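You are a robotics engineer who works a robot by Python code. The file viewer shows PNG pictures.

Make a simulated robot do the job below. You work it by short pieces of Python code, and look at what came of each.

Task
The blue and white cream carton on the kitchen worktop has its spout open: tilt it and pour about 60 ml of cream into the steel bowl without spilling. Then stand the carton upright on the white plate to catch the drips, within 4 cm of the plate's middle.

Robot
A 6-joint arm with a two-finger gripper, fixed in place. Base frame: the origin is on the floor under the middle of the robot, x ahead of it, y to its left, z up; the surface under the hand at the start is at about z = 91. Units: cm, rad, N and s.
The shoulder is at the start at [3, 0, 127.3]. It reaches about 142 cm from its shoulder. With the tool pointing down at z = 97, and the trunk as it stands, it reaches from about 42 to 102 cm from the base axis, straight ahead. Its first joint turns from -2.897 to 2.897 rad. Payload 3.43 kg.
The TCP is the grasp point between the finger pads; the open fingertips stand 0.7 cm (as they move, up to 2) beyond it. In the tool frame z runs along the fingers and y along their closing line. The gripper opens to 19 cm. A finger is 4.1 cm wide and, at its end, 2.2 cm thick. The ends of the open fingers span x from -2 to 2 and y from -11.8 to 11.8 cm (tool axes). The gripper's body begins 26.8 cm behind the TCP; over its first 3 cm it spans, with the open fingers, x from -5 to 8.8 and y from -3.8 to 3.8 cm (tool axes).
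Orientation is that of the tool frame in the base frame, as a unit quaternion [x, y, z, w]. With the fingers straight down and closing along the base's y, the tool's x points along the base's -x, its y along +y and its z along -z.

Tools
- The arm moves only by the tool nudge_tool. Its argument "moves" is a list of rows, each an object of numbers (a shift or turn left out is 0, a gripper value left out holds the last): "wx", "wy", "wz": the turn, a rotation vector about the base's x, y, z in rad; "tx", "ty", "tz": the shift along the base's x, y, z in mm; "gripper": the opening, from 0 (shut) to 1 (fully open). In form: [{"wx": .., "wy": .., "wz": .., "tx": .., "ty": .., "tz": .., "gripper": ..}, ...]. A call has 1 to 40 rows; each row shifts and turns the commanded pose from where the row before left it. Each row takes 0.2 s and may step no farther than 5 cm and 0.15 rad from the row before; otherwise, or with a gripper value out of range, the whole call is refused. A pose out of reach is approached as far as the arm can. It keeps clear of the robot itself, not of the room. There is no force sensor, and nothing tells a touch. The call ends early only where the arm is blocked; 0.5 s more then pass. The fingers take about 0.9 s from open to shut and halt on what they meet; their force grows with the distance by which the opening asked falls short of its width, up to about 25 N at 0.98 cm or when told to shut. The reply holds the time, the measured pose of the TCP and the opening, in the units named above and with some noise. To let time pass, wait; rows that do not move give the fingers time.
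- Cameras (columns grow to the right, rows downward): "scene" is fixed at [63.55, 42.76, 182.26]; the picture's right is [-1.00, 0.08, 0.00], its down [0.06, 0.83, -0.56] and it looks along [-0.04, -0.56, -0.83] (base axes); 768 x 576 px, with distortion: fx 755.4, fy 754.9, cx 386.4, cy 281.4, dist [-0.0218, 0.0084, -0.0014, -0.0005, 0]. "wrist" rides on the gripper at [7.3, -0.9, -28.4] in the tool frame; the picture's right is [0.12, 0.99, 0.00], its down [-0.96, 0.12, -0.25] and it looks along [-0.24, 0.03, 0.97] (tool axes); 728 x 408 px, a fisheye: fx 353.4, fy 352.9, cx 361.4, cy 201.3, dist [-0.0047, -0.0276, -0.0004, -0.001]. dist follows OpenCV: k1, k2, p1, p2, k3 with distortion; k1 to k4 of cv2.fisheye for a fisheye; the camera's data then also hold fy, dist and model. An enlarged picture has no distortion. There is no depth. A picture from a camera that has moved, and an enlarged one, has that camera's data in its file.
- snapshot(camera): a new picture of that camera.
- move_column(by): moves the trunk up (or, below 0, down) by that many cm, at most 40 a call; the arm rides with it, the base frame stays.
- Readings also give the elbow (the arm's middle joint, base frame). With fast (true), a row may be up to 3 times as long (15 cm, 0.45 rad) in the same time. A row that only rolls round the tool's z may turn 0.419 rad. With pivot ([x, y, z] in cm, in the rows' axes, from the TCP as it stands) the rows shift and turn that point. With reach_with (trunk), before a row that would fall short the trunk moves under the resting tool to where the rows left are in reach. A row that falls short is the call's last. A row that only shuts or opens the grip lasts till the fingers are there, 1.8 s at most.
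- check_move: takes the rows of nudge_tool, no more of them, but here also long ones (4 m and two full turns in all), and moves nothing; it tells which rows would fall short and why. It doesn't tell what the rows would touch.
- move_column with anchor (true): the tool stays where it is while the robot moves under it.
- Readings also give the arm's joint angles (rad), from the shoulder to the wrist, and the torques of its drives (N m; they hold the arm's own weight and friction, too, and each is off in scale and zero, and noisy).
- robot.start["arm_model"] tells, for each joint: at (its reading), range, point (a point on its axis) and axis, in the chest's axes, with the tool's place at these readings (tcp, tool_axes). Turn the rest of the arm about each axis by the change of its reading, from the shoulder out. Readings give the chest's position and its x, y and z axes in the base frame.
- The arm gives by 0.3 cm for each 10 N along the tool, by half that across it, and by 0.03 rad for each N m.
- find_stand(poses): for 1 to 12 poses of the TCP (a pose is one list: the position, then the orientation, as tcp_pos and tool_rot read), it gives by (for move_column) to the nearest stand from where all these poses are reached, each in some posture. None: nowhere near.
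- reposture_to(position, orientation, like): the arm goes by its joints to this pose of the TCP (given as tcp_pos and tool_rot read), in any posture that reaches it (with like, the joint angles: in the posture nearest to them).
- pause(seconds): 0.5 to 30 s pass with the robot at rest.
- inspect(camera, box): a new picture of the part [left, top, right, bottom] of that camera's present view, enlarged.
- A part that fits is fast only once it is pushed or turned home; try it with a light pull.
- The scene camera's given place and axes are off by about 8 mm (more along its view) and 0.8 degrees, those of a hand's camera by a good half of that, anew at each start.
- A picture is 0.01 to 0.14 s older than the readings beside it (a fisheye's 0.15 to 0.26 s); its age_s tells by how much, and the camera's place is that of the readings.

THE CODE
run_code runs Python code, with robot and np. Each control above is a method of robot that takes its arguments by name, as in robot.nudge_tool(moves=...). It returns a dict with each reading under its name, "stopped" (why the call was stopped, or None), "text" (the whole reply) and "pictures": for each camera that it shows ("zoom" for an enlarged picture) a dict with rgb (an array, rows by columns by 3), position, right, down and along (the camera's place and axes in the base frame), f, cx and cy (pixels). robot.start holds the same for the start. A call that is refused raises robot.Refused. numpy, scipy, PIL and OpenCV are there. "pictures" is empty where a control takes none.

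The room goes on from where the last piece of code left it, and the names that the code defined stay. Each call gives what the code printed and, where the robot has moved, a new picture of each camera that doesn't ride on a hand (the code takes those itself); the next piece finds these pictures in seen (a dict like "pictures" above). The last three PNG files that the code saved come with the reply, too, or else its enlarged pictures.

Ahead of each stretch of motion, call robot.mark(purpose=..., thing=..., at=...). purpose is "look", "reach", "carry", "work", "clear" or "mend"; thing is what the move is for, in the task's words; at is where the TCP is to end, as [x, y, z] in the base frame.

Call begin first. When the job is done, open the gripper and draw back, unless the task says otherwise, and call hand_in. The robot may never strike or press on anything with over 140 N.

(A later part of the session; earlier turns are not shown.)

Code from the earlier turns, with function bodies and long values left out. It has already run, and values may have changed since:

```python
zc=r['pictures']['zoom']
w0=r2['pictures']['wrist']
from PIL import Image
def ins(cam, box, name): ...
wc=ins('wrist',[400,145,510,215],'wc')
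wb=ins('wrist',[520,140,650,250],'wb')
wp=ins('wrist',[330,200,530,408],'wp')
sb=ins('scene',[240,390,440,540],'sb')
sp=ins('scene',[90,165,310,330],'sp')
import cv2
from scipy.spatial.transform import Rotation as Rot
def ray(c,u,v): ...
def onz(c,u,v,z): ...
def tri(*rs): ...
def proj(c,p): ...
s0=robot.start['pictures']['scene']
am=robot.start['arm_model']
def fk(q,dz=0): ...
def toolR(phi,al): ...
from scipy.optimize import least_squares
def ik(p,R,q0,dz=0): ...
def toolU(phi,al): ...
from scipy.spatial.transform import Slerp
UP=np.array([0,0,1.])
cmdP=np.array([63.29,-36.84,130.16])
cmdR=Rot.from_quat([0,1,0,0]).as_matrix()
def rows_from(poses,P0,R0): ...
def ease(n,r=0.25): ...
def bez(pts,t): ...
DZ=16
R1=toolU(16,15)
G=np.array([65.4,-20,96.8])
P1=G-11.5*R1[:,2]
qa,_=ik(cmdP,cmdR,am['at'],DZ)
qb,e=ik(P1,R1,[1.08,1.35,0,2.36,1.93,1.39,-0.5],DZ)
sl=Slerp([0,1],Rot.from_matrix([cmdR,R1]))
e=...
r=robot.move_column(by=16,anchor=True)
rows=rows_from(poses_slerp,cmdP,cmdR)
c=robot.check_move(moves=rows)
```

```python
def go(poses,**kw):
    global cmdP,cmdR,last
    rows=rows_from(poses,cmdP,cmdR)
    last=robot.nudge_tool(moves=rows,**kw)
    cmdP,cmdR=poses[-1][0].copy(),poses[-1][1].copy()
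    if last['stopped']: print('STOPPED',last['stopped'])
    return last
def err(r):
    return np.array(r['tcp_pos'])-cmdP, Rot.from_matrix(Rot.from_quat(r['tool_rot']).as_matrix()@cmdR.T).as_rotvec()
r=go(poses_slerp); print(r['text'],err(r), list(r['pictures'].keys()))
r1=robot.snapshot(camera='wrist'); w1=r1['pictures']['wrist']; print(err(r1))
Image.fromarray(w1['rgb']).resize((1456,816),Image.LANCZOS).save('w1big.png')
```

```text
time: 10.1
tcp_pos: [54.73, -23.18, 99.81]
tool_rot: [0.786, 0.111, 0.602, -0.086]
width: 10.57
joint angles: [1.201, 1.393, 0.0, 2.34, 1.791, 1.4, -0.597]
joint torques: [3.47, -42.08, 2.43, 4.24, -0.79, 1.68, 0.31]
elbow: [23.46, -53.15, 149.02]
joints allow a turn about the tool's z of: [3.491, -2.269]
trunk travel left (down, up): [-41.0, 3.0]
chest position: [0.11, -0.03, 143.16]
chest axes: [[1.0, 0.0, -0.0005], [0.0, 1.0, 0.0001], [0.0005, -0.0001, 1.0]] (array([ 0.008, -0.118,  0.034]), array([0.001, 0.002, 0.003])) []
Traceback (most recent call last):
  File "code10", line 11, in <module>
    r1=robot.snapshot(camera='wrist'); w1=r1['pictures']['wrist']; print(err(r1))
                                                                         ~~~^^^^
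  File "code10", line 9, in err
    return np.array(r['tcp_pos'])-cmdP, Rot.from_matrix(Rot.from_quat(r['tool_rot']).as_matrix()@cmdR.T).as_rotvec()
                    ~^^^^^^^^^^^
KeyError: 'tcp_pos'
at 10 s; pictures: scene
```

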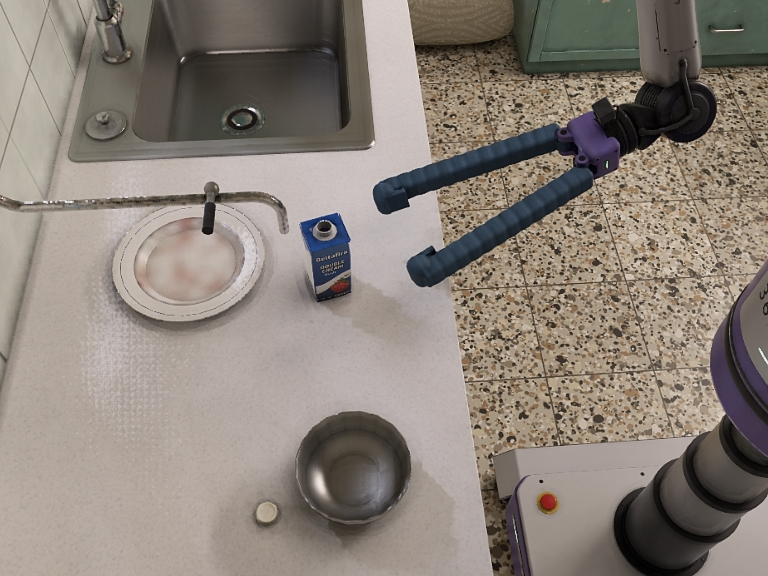

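```python
print(r1.keys()); print({k:v for k,v in w1.items() if k!='rgb'})
Image.fromarray(w1['rgb']).resize((1456,816),Image.LANCZOS).save('w1big.png')
s1=seen['scene']
f1=ins('scene',[290,165,470,300],'f1')
u,v=proj(w1,(65.4,-20,97.5)); print(u,v)
wc1=ins('wrist',[int(u-80),int(v-80),int(u+80),int(v+80)],'wc1')
```

```text
dict_keys(['stopped', 'text', 'taken', 'pictures'])
{'position': array([ 29.97, -29.29, 114.15]), 'right': array([ 0.308, -0.945,  0.115]), 'down': array([-0.44 , -0.248, -0.863]), 'along': array([ 0.844,  0.215, -0.492]), 'f': 353.4, 'cx': 361.4, 'cy': 201.3, 'fy': 352.9, 'dist': array([-0.005, -0.028, -0.   , -0.001]), 'model': 'fisheye', 'age_s': 0.222}
f1 {'position': array([ 63.55,  42.76, 182.26]), 'right': array([-0.997,  0.075,  0.   ]), 'down': array([ 0.062,  0.828, -0.558]), 'along': array([-0.042, -0.556, -0.83 ]), 'f': 3219.2, 'cx': 411.1, 'cy': 496.3, 'age_s': 0.085} (576, 768, 3)
363.3744919326546 170.52017827591206
wc1 {'position': array([ 29.97, -29.29, 114.15]), 'right': array([ 0.308, -0.945,  0.115]), 'down': array([-0.44 , -0.248, -0.863]), 'along': array([ 0.844,  0.215, -0.492]), 'f': 1524.3, 'cx': 356.1, 'cy': 509.6, 'age_s': 0.222} (728, 728, 3)
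at 10 s; pictures: w1big.png, f1.png, wc1.png
```

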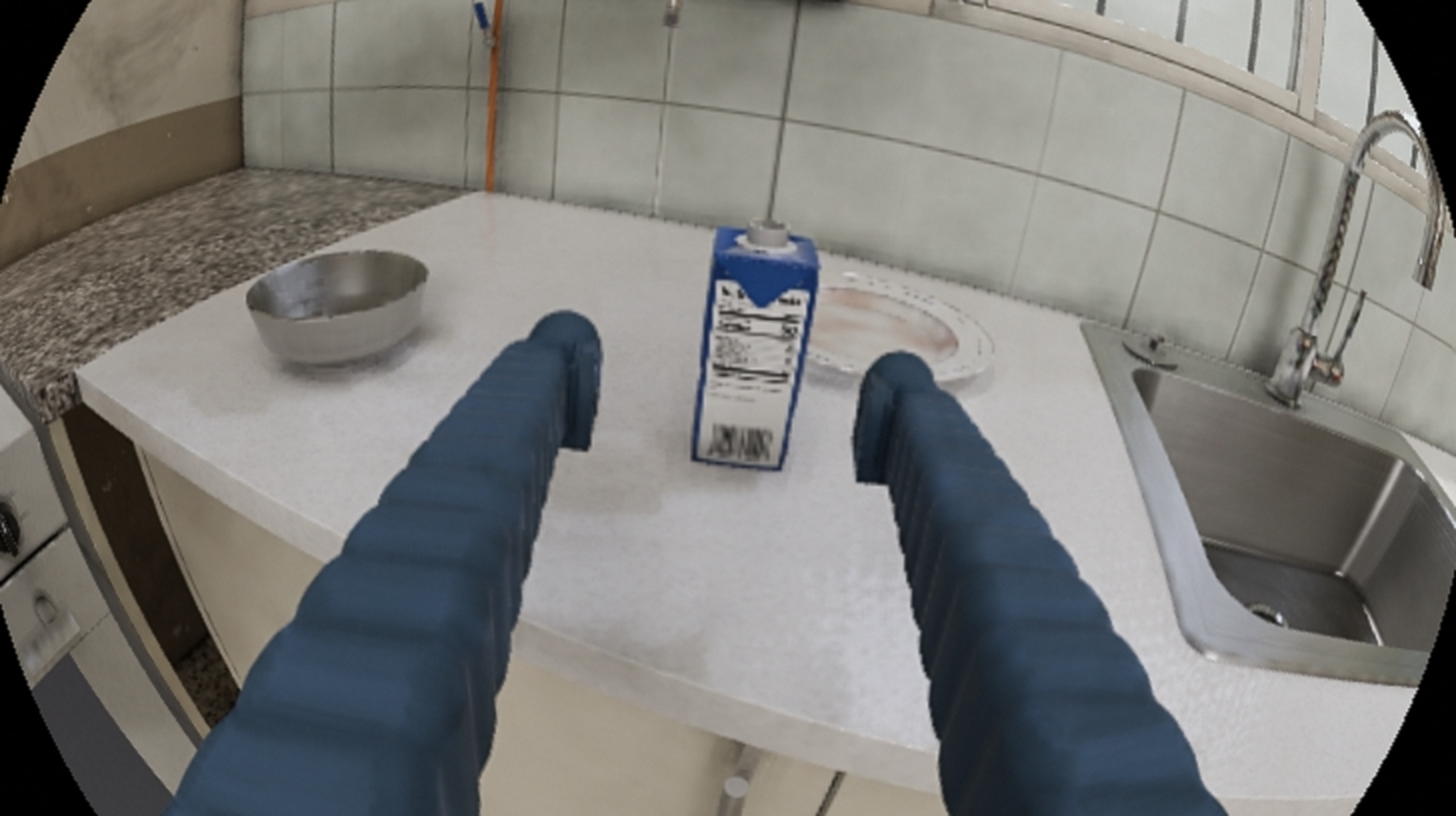

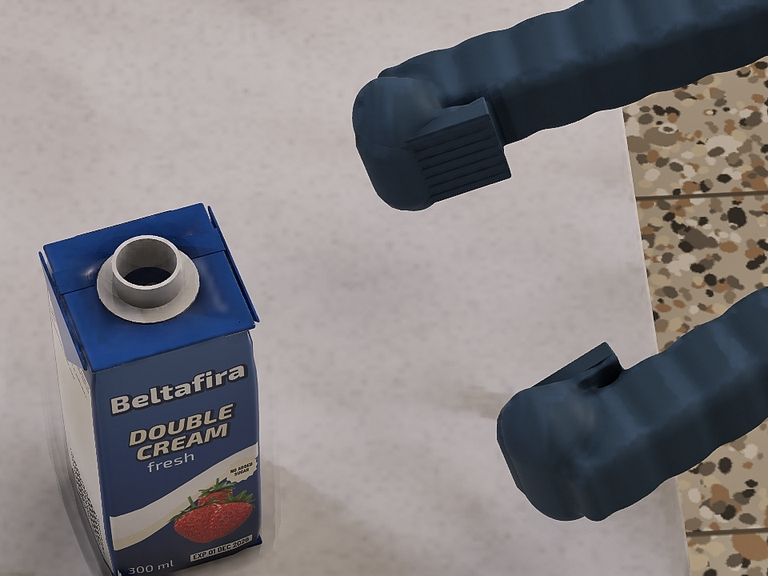

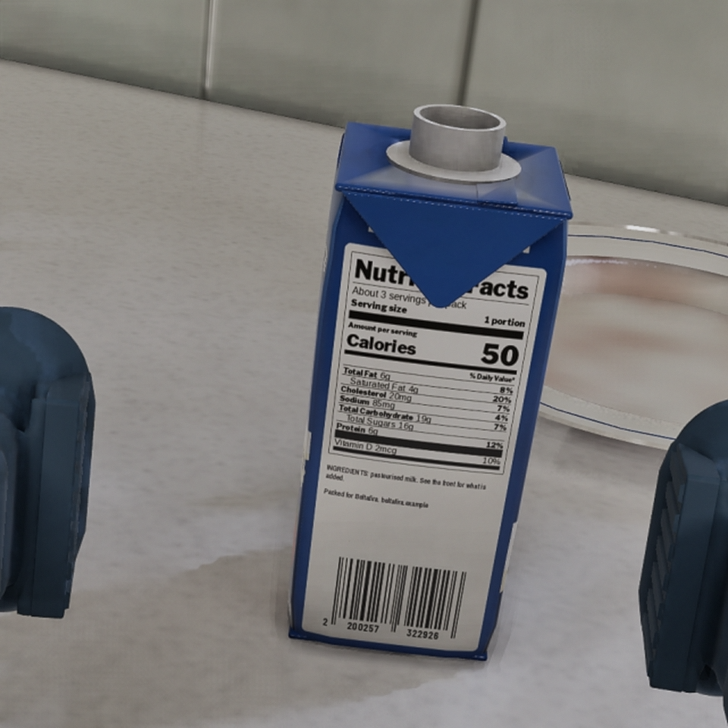

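```python
wb1=ins('wrist',[112,100,227,215],'wb1')
wp1=ins('wrist',[395,110,510,225],'wp1')
wf1=ins('wrist',[260,120,470,330],'wf1')
```

```text
wb1 {'position': array([ 29.97, -29.29, 114.15]), 'right': array([ 0.308, -0.945,  0.115]), 'down': array([-0.44 , -0.248, -0.863]), 'along': array([ 0.844,  0.215, -0.492]), 'f': 1453.6, 'cx': 1309.7, 'cy': 595.7, 'age_s': 0.222} (728, 728, 3)
wp1 {'position': array([ 29.97, -29.29, 114.15]), 'right': array([ 0.308, -0.945,  0.115]), 'down': array([-0.44 , -0.248, -0.863]), 'along': array([ 0.844,  0.215, -0.492]), 'f': 1999.3, 'cx': -191.3, 'cy': 575.2, 'age_s': 0.222} (728, 728, 3)
wf1 {'position': array([ 29.97, -29.29, 114.15]), 'right': array([ 0.308, -0.945,  0.115]), 'down': array([-0.44 , -0.248, -0.863]), 'along': array([ 0.844,  0.215, -0.492]), 'f': 1130.8, 'cx': 350.5, 'cy': 277.0, 'age_s': 0.222} (728, 728, 3)
at 10 s; pictures: wb1.png, wp1.png, wf1.png
```

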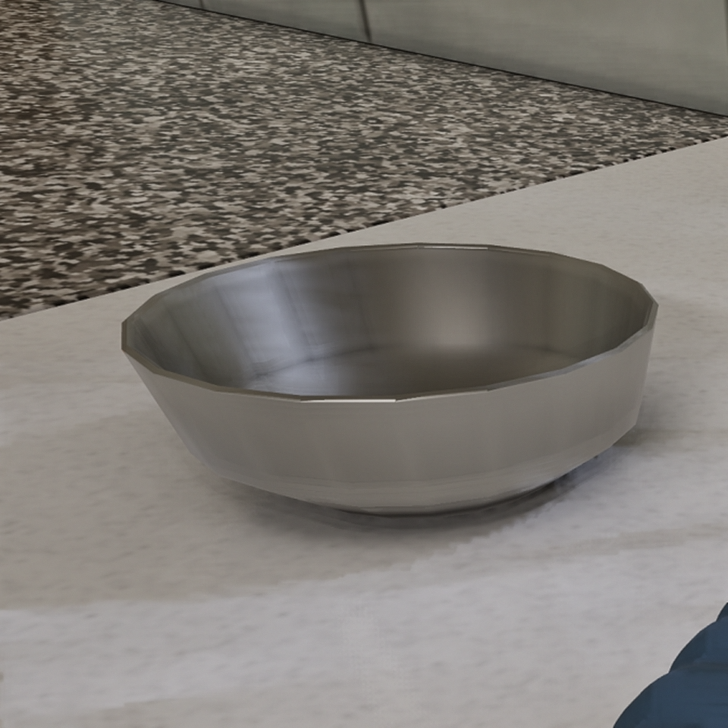

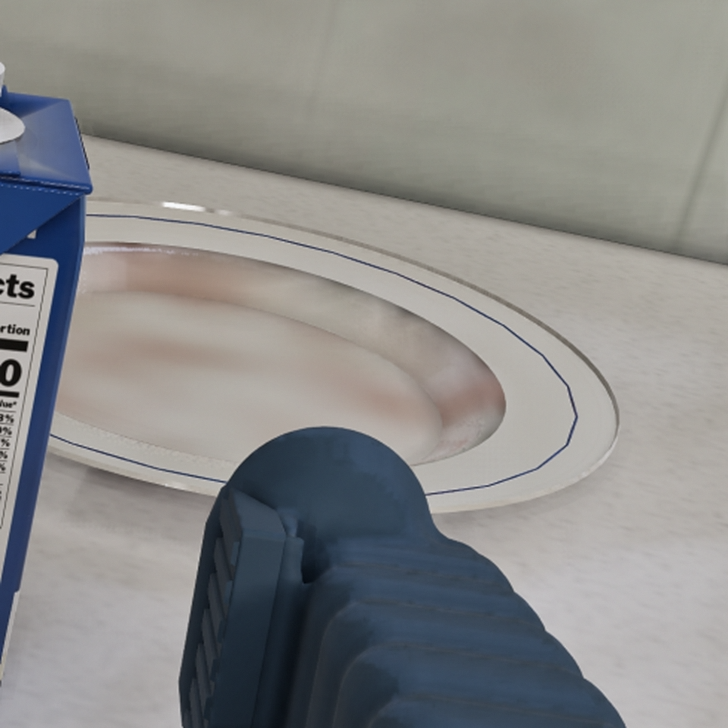

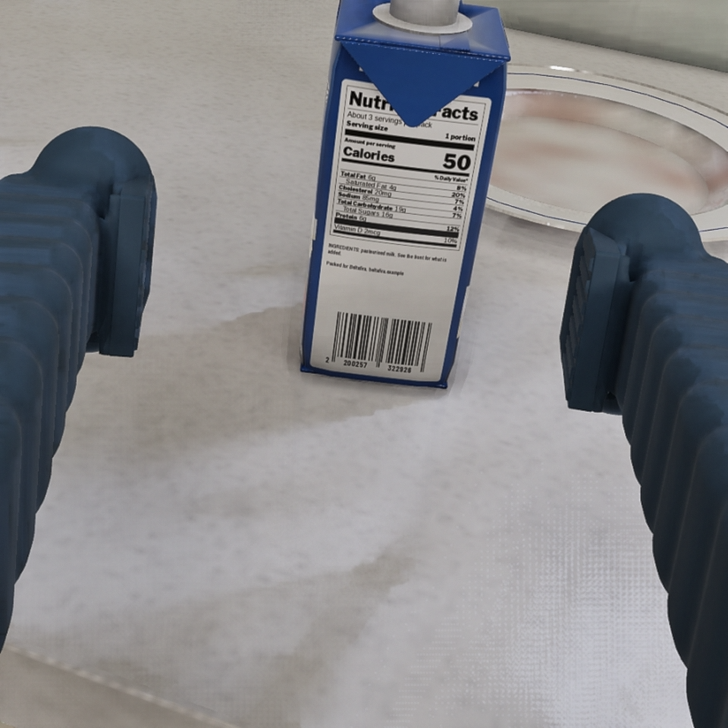

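```python
def corr(c,x):
    # camera with mount correction x (in camera axes): 3 shift, 3 turn
    M=np.c_[c['right'],c['down'],c['along']]
    U,_,Vt=np.linalg.svd(M); M=U@Vt
    M2=M@Rot.from_rotvec(x[3:6]).as_matrix()
    d=dict(c); d['position']=np.array(c['position'])+M@x[:3]; d['right'],d['down'],d['along']=M2.T
    return d
cart={ # (sa,sb,top)
 'zc':(zc,'s',{(1,-1,1):(247,134),(-1,-1,1):(425,85),(-1,1,1):(484,224),(1,1,1):(301,274),(1,1,0):(330,515),(-1,1,0):(491,468),'sp':(361,148)}),
 'wc':(wc,'w0',{(1,-1,1):(283,517),(-1,-1,1):(263,320),(-1,1,1):(468,290),(1,1,1):(483,487),(-1,-1,0):(180,262),(-1,1,0):(345,236),'sp':(386,416)}),
 'wc1':(wc1,'w1',{(1,1,1):(348,123),(1,-1,1):(555,147),(-1,1,1):(337,184),(-1,-1,1):(571,212),(-1,1,0):(289,637),(-1,-1,0):(487,660),'sp':(459,118)})}
circ=[ # name, cam, kind, points
 ('brim',sb,'s',[(463,80),(526,95),(585,130),(629,180),(656,241),(661,307),(644,373),(604,433),(217,262),(217,329),(237,395),(276,450),(239,199),(277,146),(331,106),(395,83)]),
 ('brim',wb,'w0',[(318,210),(357,215),(392,233),(415,262),(428,298),(427,338),(414,377),(390,411),(355,439),(315,457),(273,463),(233,457),(200,441),(177,413),(168,380),(169,340),(180,302),(202,267),(236,237),(277,217)]),
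 ('brim',wb1,'w1',[(121,323),(121,348),(152,372),(215,390),(303,401),(396,401),(492,390),(575,366),(631,338),(658,304),(643,285),(603,264),(551,252),(488,246),(418,243),(345,247),(275,256),(209,272),(155,296)]),
 ('pin',sp,'s',[(153,358),(340,489),(540,312),(372,182),(200,455),(200,256),(490,425)]),
 ('pin',wp,'w0',[(132,198),(245,297),(354,195),(246,91)]),
 ('pin',wp1,'w1',[(120,243),(300,270),(440,330),(505,405),(470,450)]),
 ('pfl',sp,'s',[(195,370),(340,475),(511,328),(365,223)]),
 ('pfl',wp,'w0',[(151,190),(242,272),(332,187),(242,105)]),
 ('pfl',wp1,'w1',[(120,291),(300,324),(400,370),(442,425)]),
 ('pout',sp,'s',[(80,375),(325,547),(609,305),(150,490),(520,463)]),
 ('pout',wp,'w0',[(91,195),(243,335),(397,195),(245,52)]),
 ('pout',wp1,'w1',[(160,202),(400,253),(560,337),(620,420),(520,502)]),
]
names=dict(zt=91,cx=65.4,cy=-20,yaw=0.28,ha=2.7,hb=2.7,H=12.3,Hs=13.6,bx=63,by=10.5,brim_r=6.9,brim_z=96,px=86.5,py=-24,pin_r=7.5,pin_z=92.5,pfl_r=6.4,pfl_z=91.5,pout_r=10.5,pout_z=93,fx=-2,fz=-2.5,fy=5.3,f0z=-3.3,f0y=9.5,ex=48.5,ek=0)
keys=list(names)
T1=(np.array([54.73,-23.18,99.81]),Rot.from_quat([0.786,0.111,0.602,-0.086]).as_matrix())
T0=(np.array([63.29,-36.84,130.16]),Rot.from_quat([0,1,0,0]).as_matrix())
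def unpack(x): return x[:6],x[6:12],x[12:18],dict(zip(keys,x[18:]))
def res(x,verbose=False):
    xs,xw,xp,m=unpack(x); out=[]
    X={'s':xs,'w0':xw+xp,'w1':xw}
    out+=list(xs[:3]/0.6)+list(xs[3:]/0.010)+list(xw[:3]/0.35)+list(xw[3:]/0.006)+list(xp[:3]/0.1)+list(xp[3:]/0.003)+[(m['zt']-91)/0.5]
    e1=np.array([np.cos(m['yaw']),np.sin(m['yaw']),0]);e2=np.cross(UP,e1);C=np.array([m['cx'],m['cy'],m['zt']])
    for n,(c,k,o) in cart.items():
        cc=corr(c,X[k]);rr=[]
        for key,uv in o.items():
            p=C+UP*m['Hs'] if key=='sp' else C+key[0]*m['ha']*e1+key[1]*m['hb']*e2+key[2]*m['H']*UP
            rr+=list((proj(cc,p)-uv)/3)
        out+=rr
        if verbose: print(n,np.round(rr,1))
    for n,c,k,pts in circ:
        cc=corr(c,X[k]); ce=np.array([m['bx'],m['by']]) if n[0]=='b' else np.array([m['px'],m['py']]); rr=[]
        for uv in pts:
            p=onz(cc,*uv,m[n+'_z']); rr.append((np.linalg.norm(p[:2]-ce)-m[n+'_r'])/(0.07 if k!='w1' else 0.15))
        out+=rr
        if verbose: print(n,k,np.round(rr,1))
    rr=[]
    P,R=T1; cw=corr(wf1,xw); cs=corr(f1,xs)
    for sy,uv in((-1,(133,356)),(1,(568,407))): rr+=list((proj(cw,P+R@[m['fx'],sy*m['fy'],m['fz']])-uv)/3)
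    for sx,sy,uv in((-1,1,(489,113)),(1,1,(510,177)),(-1,-1,(606,343))): rr+=list((proj(cs,P+R@[sx*m['fx'],sy*m['fy'],m['fz']])-uv)/8)
    rr.append((m['fy']-5.35)/0.15)
    out+=rr
    if verbose: print('fing',np.round(rr,1))
    rr=[]
    for c,k,pts in((s0,'s',[(407.5,0),(461,350),(491.5,575)]),(w0,'w0',[(200,60),(400,72.5),(642,133)]),(w1,'w1',[(39,185),(170,281),(260,311),(465,379)])):
        cc=corr(c,X[k])
        for uv in pts:
            p=onz(cc,*uv,m['zt']); rr.append((p[0]-m['ex']-m['ek']*p[1])/0.5)
    out+=rr
    if verbose: print('edge',np.round(rr,1))
    return np.array(out)
x0=np.r_[np.zeros(18),[names[k] for k in keys]]
sol=least_squares(res,x0,loss='soft_l1',x_scale='jac'); res(sol.x,True)
XS,XW,XP,M=unpack(sol.x); print(XS,XW,XP); print({k:round(float(v),2) for k,v in M.items()},np.degrees(M['yaw']))
cov=np.linalg.pinv(sol.jac.T@sol.jac); print(dict(zip(keys,np.sqrt(np.diag(cov))[18:].round(2).tolist())))
print('tap end',tri(ray(corr(sp,XS),679,236),ray(corr(w1,XW),335.5,12)))
```

```text
zc [ 0.  -0.6 -0.2 -0.2 -0.3 -0.6  0.2 -0.5 -0.7  0.1  0.6 -0.3  0.3  0.9]
wc [ 0.3  0.1  0.2  1.1 -0.3  0.5 -0.   0.1 -0.3 -0.2  0.4 -0.2  0.1 -0.4]
wc1 [ 0.  -0.2 -0.2  0.4 -0.1  0.3 -0.1  0.7 -0.6  0.  -0.1  0.3  0.2 -0.4]
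brim s [ 0.   0.1  0.   0.   0.5  0.4  0.2 -0.3 -0.1 -0.4  0.4  1.4 -0.2  0.3
  0.3  0.3]
brim w0 [-0.   0.2  0.4 -0.7 -0.3 -0.4  0.1  0.1 -0.7 -0.8 -0.7  0.2  2.   1.7
 -0.4 -1.6 -0.9 -0.3 -0.4 -0.2]
brim w1 [ 0.2  0.2  0.2 -0.1  0.4  0.7  0.6 -1.1 -1.3  0.4  0.1  0.4  0.1 -0.8
  0.1  0.1  0.5  0.2 -0.5]
pin s [ 0.6 -0.3 -0.5  0.4  1.9 -1.3  0.4]
pin w0 [-0.7  0.6 -0.5 -0.2]
pin w1 [-0.3  0.5 -0.3  0.2 -0. ]
pfl s [ 0.1 -0.2  0.1  0.5]
pfl w0 [-0.4  0.3  0.3 -0.3]
pfl w1 [ 0.1 -1.2 -0.   0.1]
pout s [-0.2  1.6  0.2 -3.4 -4.4]
pout w0 [-0.1 -0.3  0.   1.2]
pout w1 [-0.3  1.5 -0.3  0.4  1.1]
fing [ 0.5  0.1  1.3  0.1 -0.3  0.1 -0.1 -0.3 -0.2  0.  -1.9]
edge [ 0.5 -0.1  0.5  0.4 -0.2  0.2  0.6 -2.8 -0.2 -0.5]
[ 0.351 -0.983  0.717  0.014  0.014 -0.008] [ 0.05   0.113  0.935  0.004 -0.006 -0.001] [-0.174 -0.014 -0.048  0.002 -0.003  0.001]
{'zt': 91.27, 'cx': 65.24, 'cy': -21.34, 'yaw': 0.28, 'ha': 2.6, 'hb': 2.6, 'H': 12.07, 'Hs': 13.23, 'bx': 63.04, 'by': 8.48, 'brim_r': 6.92, 'brim_z': 96.47, 'px': 85.41, 'py': -25.87, 'pin_r': 8.02, 'pin_z': 92.73, 'pfl_r': 6.6, 'pfl_z': 91.65, 'pout_r': 10.92, 'pout_z': 93.22, 'fx': -1.8, 'fz': -2.84, 'fy': 5.07, 'f0z': 2379.49, 'f0y': 1743.59, 'ex': 47.53, 'ek': 0.0} 15.801944536777206
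{'zt': 0.21, 'cx': 0.22, 'cy': 0.1, 'yaw': 0.01, 'ha': 0.03, 'hb': 0.03, 'H': 0.11, 'Hs': 0.13, 'bx': 0.25, 'by': 0.2, 'brim_r': 0.05, 'brim_z': 0.21, 'px': 0.24, 'py': 0.15, 'pin_r': 0.06, 'pin_z': 0.22, 'pfl_r': 0.05, 'pfl_z': 0.22, 'pout_r': 0.07, 'pout_z': 0.22, 'fx': 0.16, 'fz': 0.32, 'fy': 0.09, 'f0z': 0.0, 'f0y': 0.0, 'ex': 0.35, 'ek': 0.01}
tap end (array([ 69.586, -12.961, 114.254]), [0.12, 0.12])
at 10 s; pictures: none, as the robot has not moved
```

```python
C0=np.array([M['cx'],M['cy'],M['zt']]); PHI0=15.9
RG=toolU(PHI0,15); G=C0+UP*5.8+1.3*RG[:,2]; print(G)
robot.mark(purpose='reach',thing='cream carton',at=G.round(1).tolist())
sl=Slerp([0,1],Rot.from_matrix([cmdR,RG])); P=cmdP.copy()
poses=[(bez([P,G-9*RG[:,2],G-5*RG[:,2],G],s),sl(s).as_matrix(),(10.5-2*s)/19) for s in ease(9,0.35)]
r=go(poses); print(r['text'],err(r))
w2=robot.snapshot(camera='wrist')['pictures']['wrist']
wf2=ins('wrist',[255,75,475,295],'wf2')
f2=ins('scene',[270,195,410,315],'f2')
```

```text
[ 66.444 -20.999  96.729]
time: 12.3
tcp_pos: [66.31, -20.96, 96.73]
tool_rot: [0.785, 0.11, 0.604, -0.085]
width: 8.59
joint angles: [0.913, 1.417, 0.0, 2.222, 2.023, 1.517, -0.461]
joint torques: [3.64, -43.68, 0.61, 2.77, -0.45, 1.84, 0.25]
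elbow: [37.92, -45.24, 147.38]
joints allow a turn about the tool's z of: [3.316, -2.443]
trunk travel left (down, up): [-41.0, 3.0]
chest position: [0.14, -0.03, 143.16]
chest axes: [[1.0, 0.0, -0.0007], [0.0, 1.0, 0.0001], [0.0007, -0.0001, 1.0]] (array([-0.134,  0.039,  0.001]), array([ 0.001, -0.002,  0.001]))
wf2 {'position': array([ 41.54, -27.29, 110.95]), 'right': array([ 0.301, -0.947,  0.115]), 'down': array([-0.435, -0.244, -0.867]), 'along': array([ 0.849,  0.211, -0.485]), 'f': 1077.0, 'cx': 351.1, 'cy': 421.6, 'age_s': 0.212} (728, 728, 3)
f2 {'position': array([ 63.55,  42.76, 182.26]), 'right': array([-0.997,  0.075,  0.   ]), 'down': array([ 0.062,  0.828, -0.558]), 'along': array([-0.042, -0.556, -0.83 ]), 'f': 3621.4, 'cx': 606.5, 'cy': 414.4, 'age_s': 0.075} (576, 768, 3)
at 12 s; pictures: scene, wf2.png, f2.png
```

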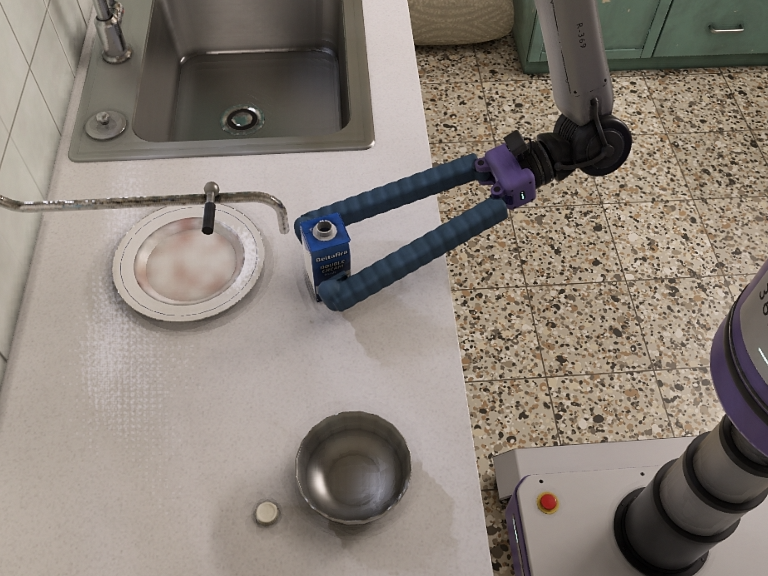

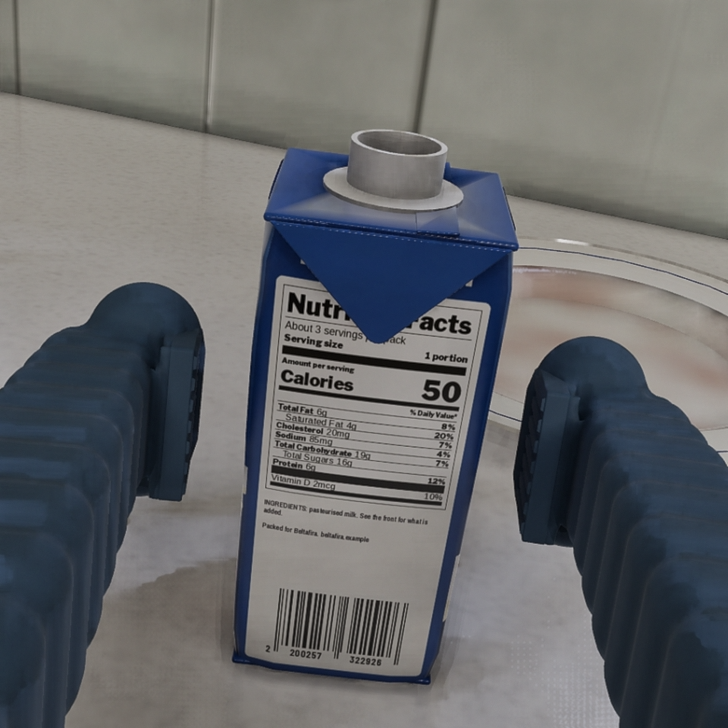

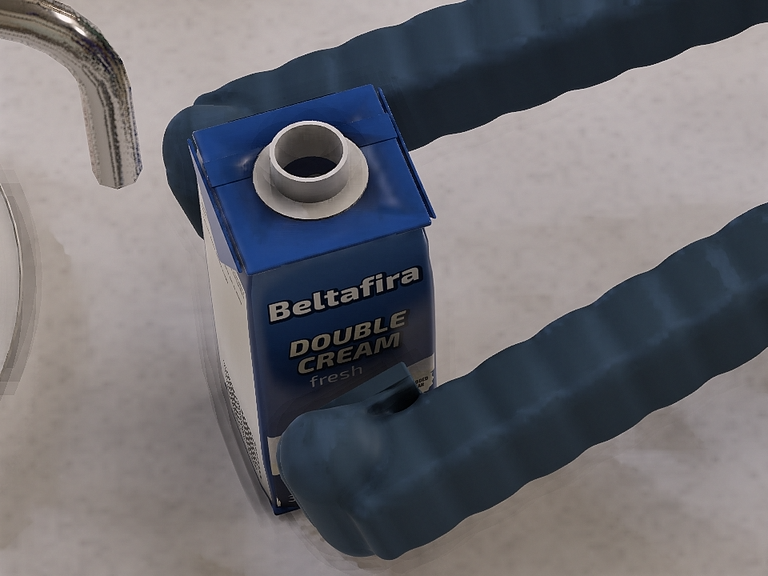

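```python
def pose_of(r): return np.array(r['tcp_pos']),Rot.from_quat(r['tool_rot']).as_matrix()
def fit_carton(obs,P0,R0):
    # obs: list of (corrected cam, {key:uv}); returns base centre and axes
    def f(x):
        P=P0+x[:3];R=Rot.from_rotvec(x[3:]).as_matrix()@R0;o=[]
        for c,d in obs:
            for k,uv in d.items():
                p=P+R@([0,0,M['Hs']] if k=='sp' else [k[0]*M['ha'],k[1]*M['hb'],k[2]*M['H']])
                o+=list(proj(c,p)-uv)
        return o
    s=least_squares(f,np.zeros(6)); return P0+s.x[:3],Rot.from_rotvec(s.x[3:]).as_matrix()@R0,s.fun.round(1)
RC0=Rot.from_rotvec([0,0,M['yaw']]).as_matrix()
o2={(1,1,1):(287,149),(1,-1,1):(498,173),(-1,1,1):(266,212),(-1,-1,1):(516,243),(-1,1,0):(232,661),(-1,-1,0):(431,684),'sp':(398,143)}
Pc,Rc,e=fit_carton([(corr(wf2,XW),o2)],C0,RC0); print(Pc,Rot.from_matrix(Rc).as_euler('zyx',degrees=True),e)
Pt,Rt=pose_of(r)
print('carton mid in tool',Rt.T@(Pc+Rc[:,2]*5.8-Pt))
cw=corr(wf2,XW)
for uv in((181,501),(523,541)):
    o,d=ray(cw,*uv); o=Rt.T@(o-Pt); d=Rt.T@d
    print(o+d*(-2.7-o[2])/d[2])
```

```text
[ 65.593 -21.505  91.165] [15.572  0.182 -0.235] [ 1.6 -0.3 -1.6  0.8 -0.5  1.   0.   0.1 -0.   0.4  0.  -0.2  0.6 -1.9]
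carton mid in tool [ 0.019  0.308 -0.848]
[-1.765 -3.852 -2.7  ]
[-1.789  4.51  -2.7  ]
at 12 s; pictures: none, as the robot has not moved
```

```python
r=go([(cmdP,cmdR,6.3/19),(cmdP,cmdR,4.5/19)]); print(r['text'],err(r))
w3=robot.snapshot(camera='wrist')['pictures']['wrist']
wf3=ins('wrist',[255,75,475,295],'wf3')
f3=ins('scene',[270,195,410,315],'f3')
```

```text
time: 13.3
tcp_pos: [66.32, -20.95, 96.73]
tool_rot: [0.785, 0.109, 0.604, -0.084]
width: 5.48
joint angles: [0.913, 1.417, 0.0, 2.222, 2.025, 1.517, -0.461]
joint torques: [3.29, -44.99, 2.07, 2.37, -0.36, 1.66, 0.29]
elbow: [37.9, -44.93, 147.28]
joints allow a turn about the tool's z of: [3.316, -2.443]
trunk travel left (down, up): [-41.0, 3.0]
chest position: [0.14, -0.03, 143.16]
chest axes: [[1.0, 0.0, -0.0007], [0.0, 1.0, 0.0001], [0.0007, -0.0001, 1.0]] (array([-0.124,  0.049,  0.001]), array([ 0.001, -0.003, -0.001]))
wf3 {'position': array([ 41.56, -27.26, 110.98]), 'right': array([ 0.3  , -0.947,  0.115]), 'down': array([-0.436, -0.243, -0.866]), 'along': array([ 0.848,  0.21 , -0.486]), 'f': 1077.0, 'cx': 351.1, 'cy': 421.6, 'age_s': 0.208} (728, 728, 3)
f3 {'position': array([ 63.55,  42.76, 182.26]), 'right': array([-0.997,  0.075,  0.   ]), 'down': array([ 0.062,  0.828, -0.558]), 'along': array([-0.042, -0.556, -0.83 ]), 'f': 3621.4, 'cx': 606.5, 'cy': 414.4, 'age_s': 0.071} (576, 768, 3)
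at 13 s; pictures: scene, wf3.png, f3.png
```

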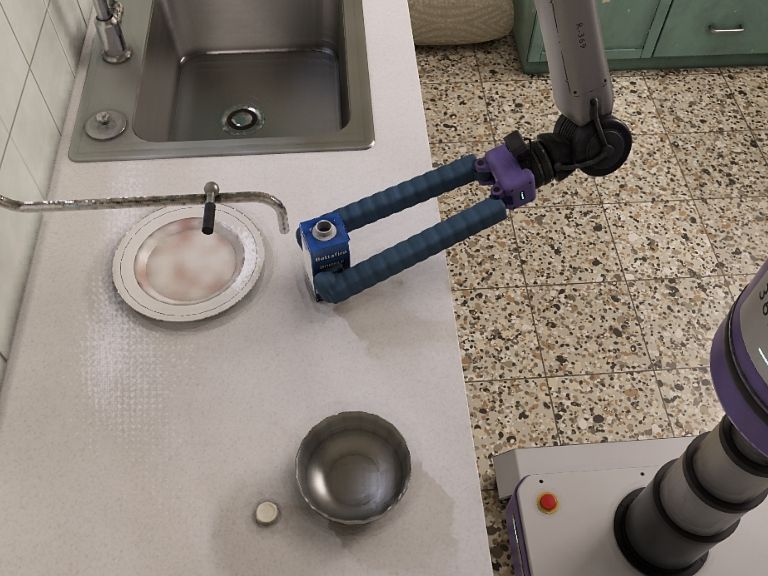

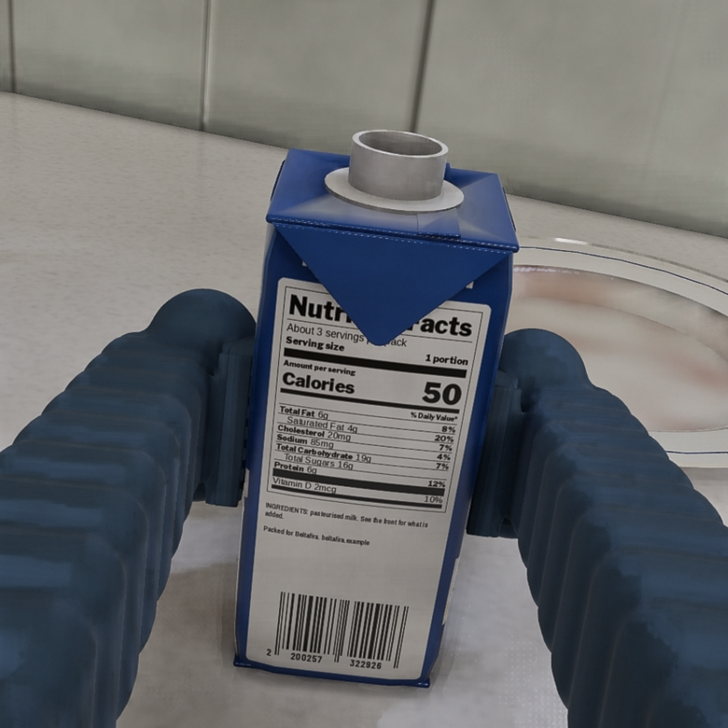

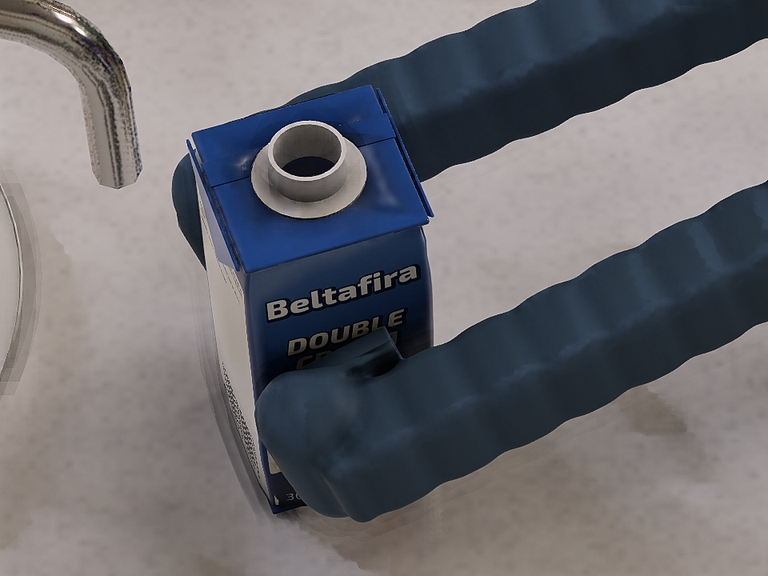

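```python
BOX=[273,407,433,527]
def enh(a,gam=0.6,clip=6):
    g=cv2.cvtColor(a,cv2.COLOR_RGB2GRAY); g=cv2.GaussianBlur(g,(0,0),1.0)
    return cv2.createCLAHE(clip,(6,6)).apply(g)
acc=[robot.inspect(camera='scene',box=BOX)['pictures']['zoom'] for _ in range(3)]
b0=acc[0]; b0avg=np.mean([a['rgb'] for a in acc],0).astype(np.uint8)
print({k:v for k,v in b0.items() if k!='rgb'})
Image.fromarray(enh(b0avg)).resize((1536,1152),Image.BICUBIC).save('b0e.png')
Image.fromarray(enh(wb['rgb'])[180:490,130:450]).resize((1280,1240),Image.BICUBIC).save('wbe.png')
Image.fromarray(enh(wb1['rgb'])[220:560,100:680]).resize((1450,850),Image.BICUBIC).save('wb1e.png')
```

```text
{'position': array([ 63.55,  42.76, 182.26]), 'right': array([-0.997,  0.075,  0.   ]), 'down': array([ 0.062,  0.828, -0.558]), 'along': array([-0.042, -0.556, -0.83 ]), 'f': 3598.9, 'cx': 543.4, 'cy': -599.5, 'age_s': 0.071}
at 13 s; pictures: b0e.png, wbe.png, wb1e.png
```

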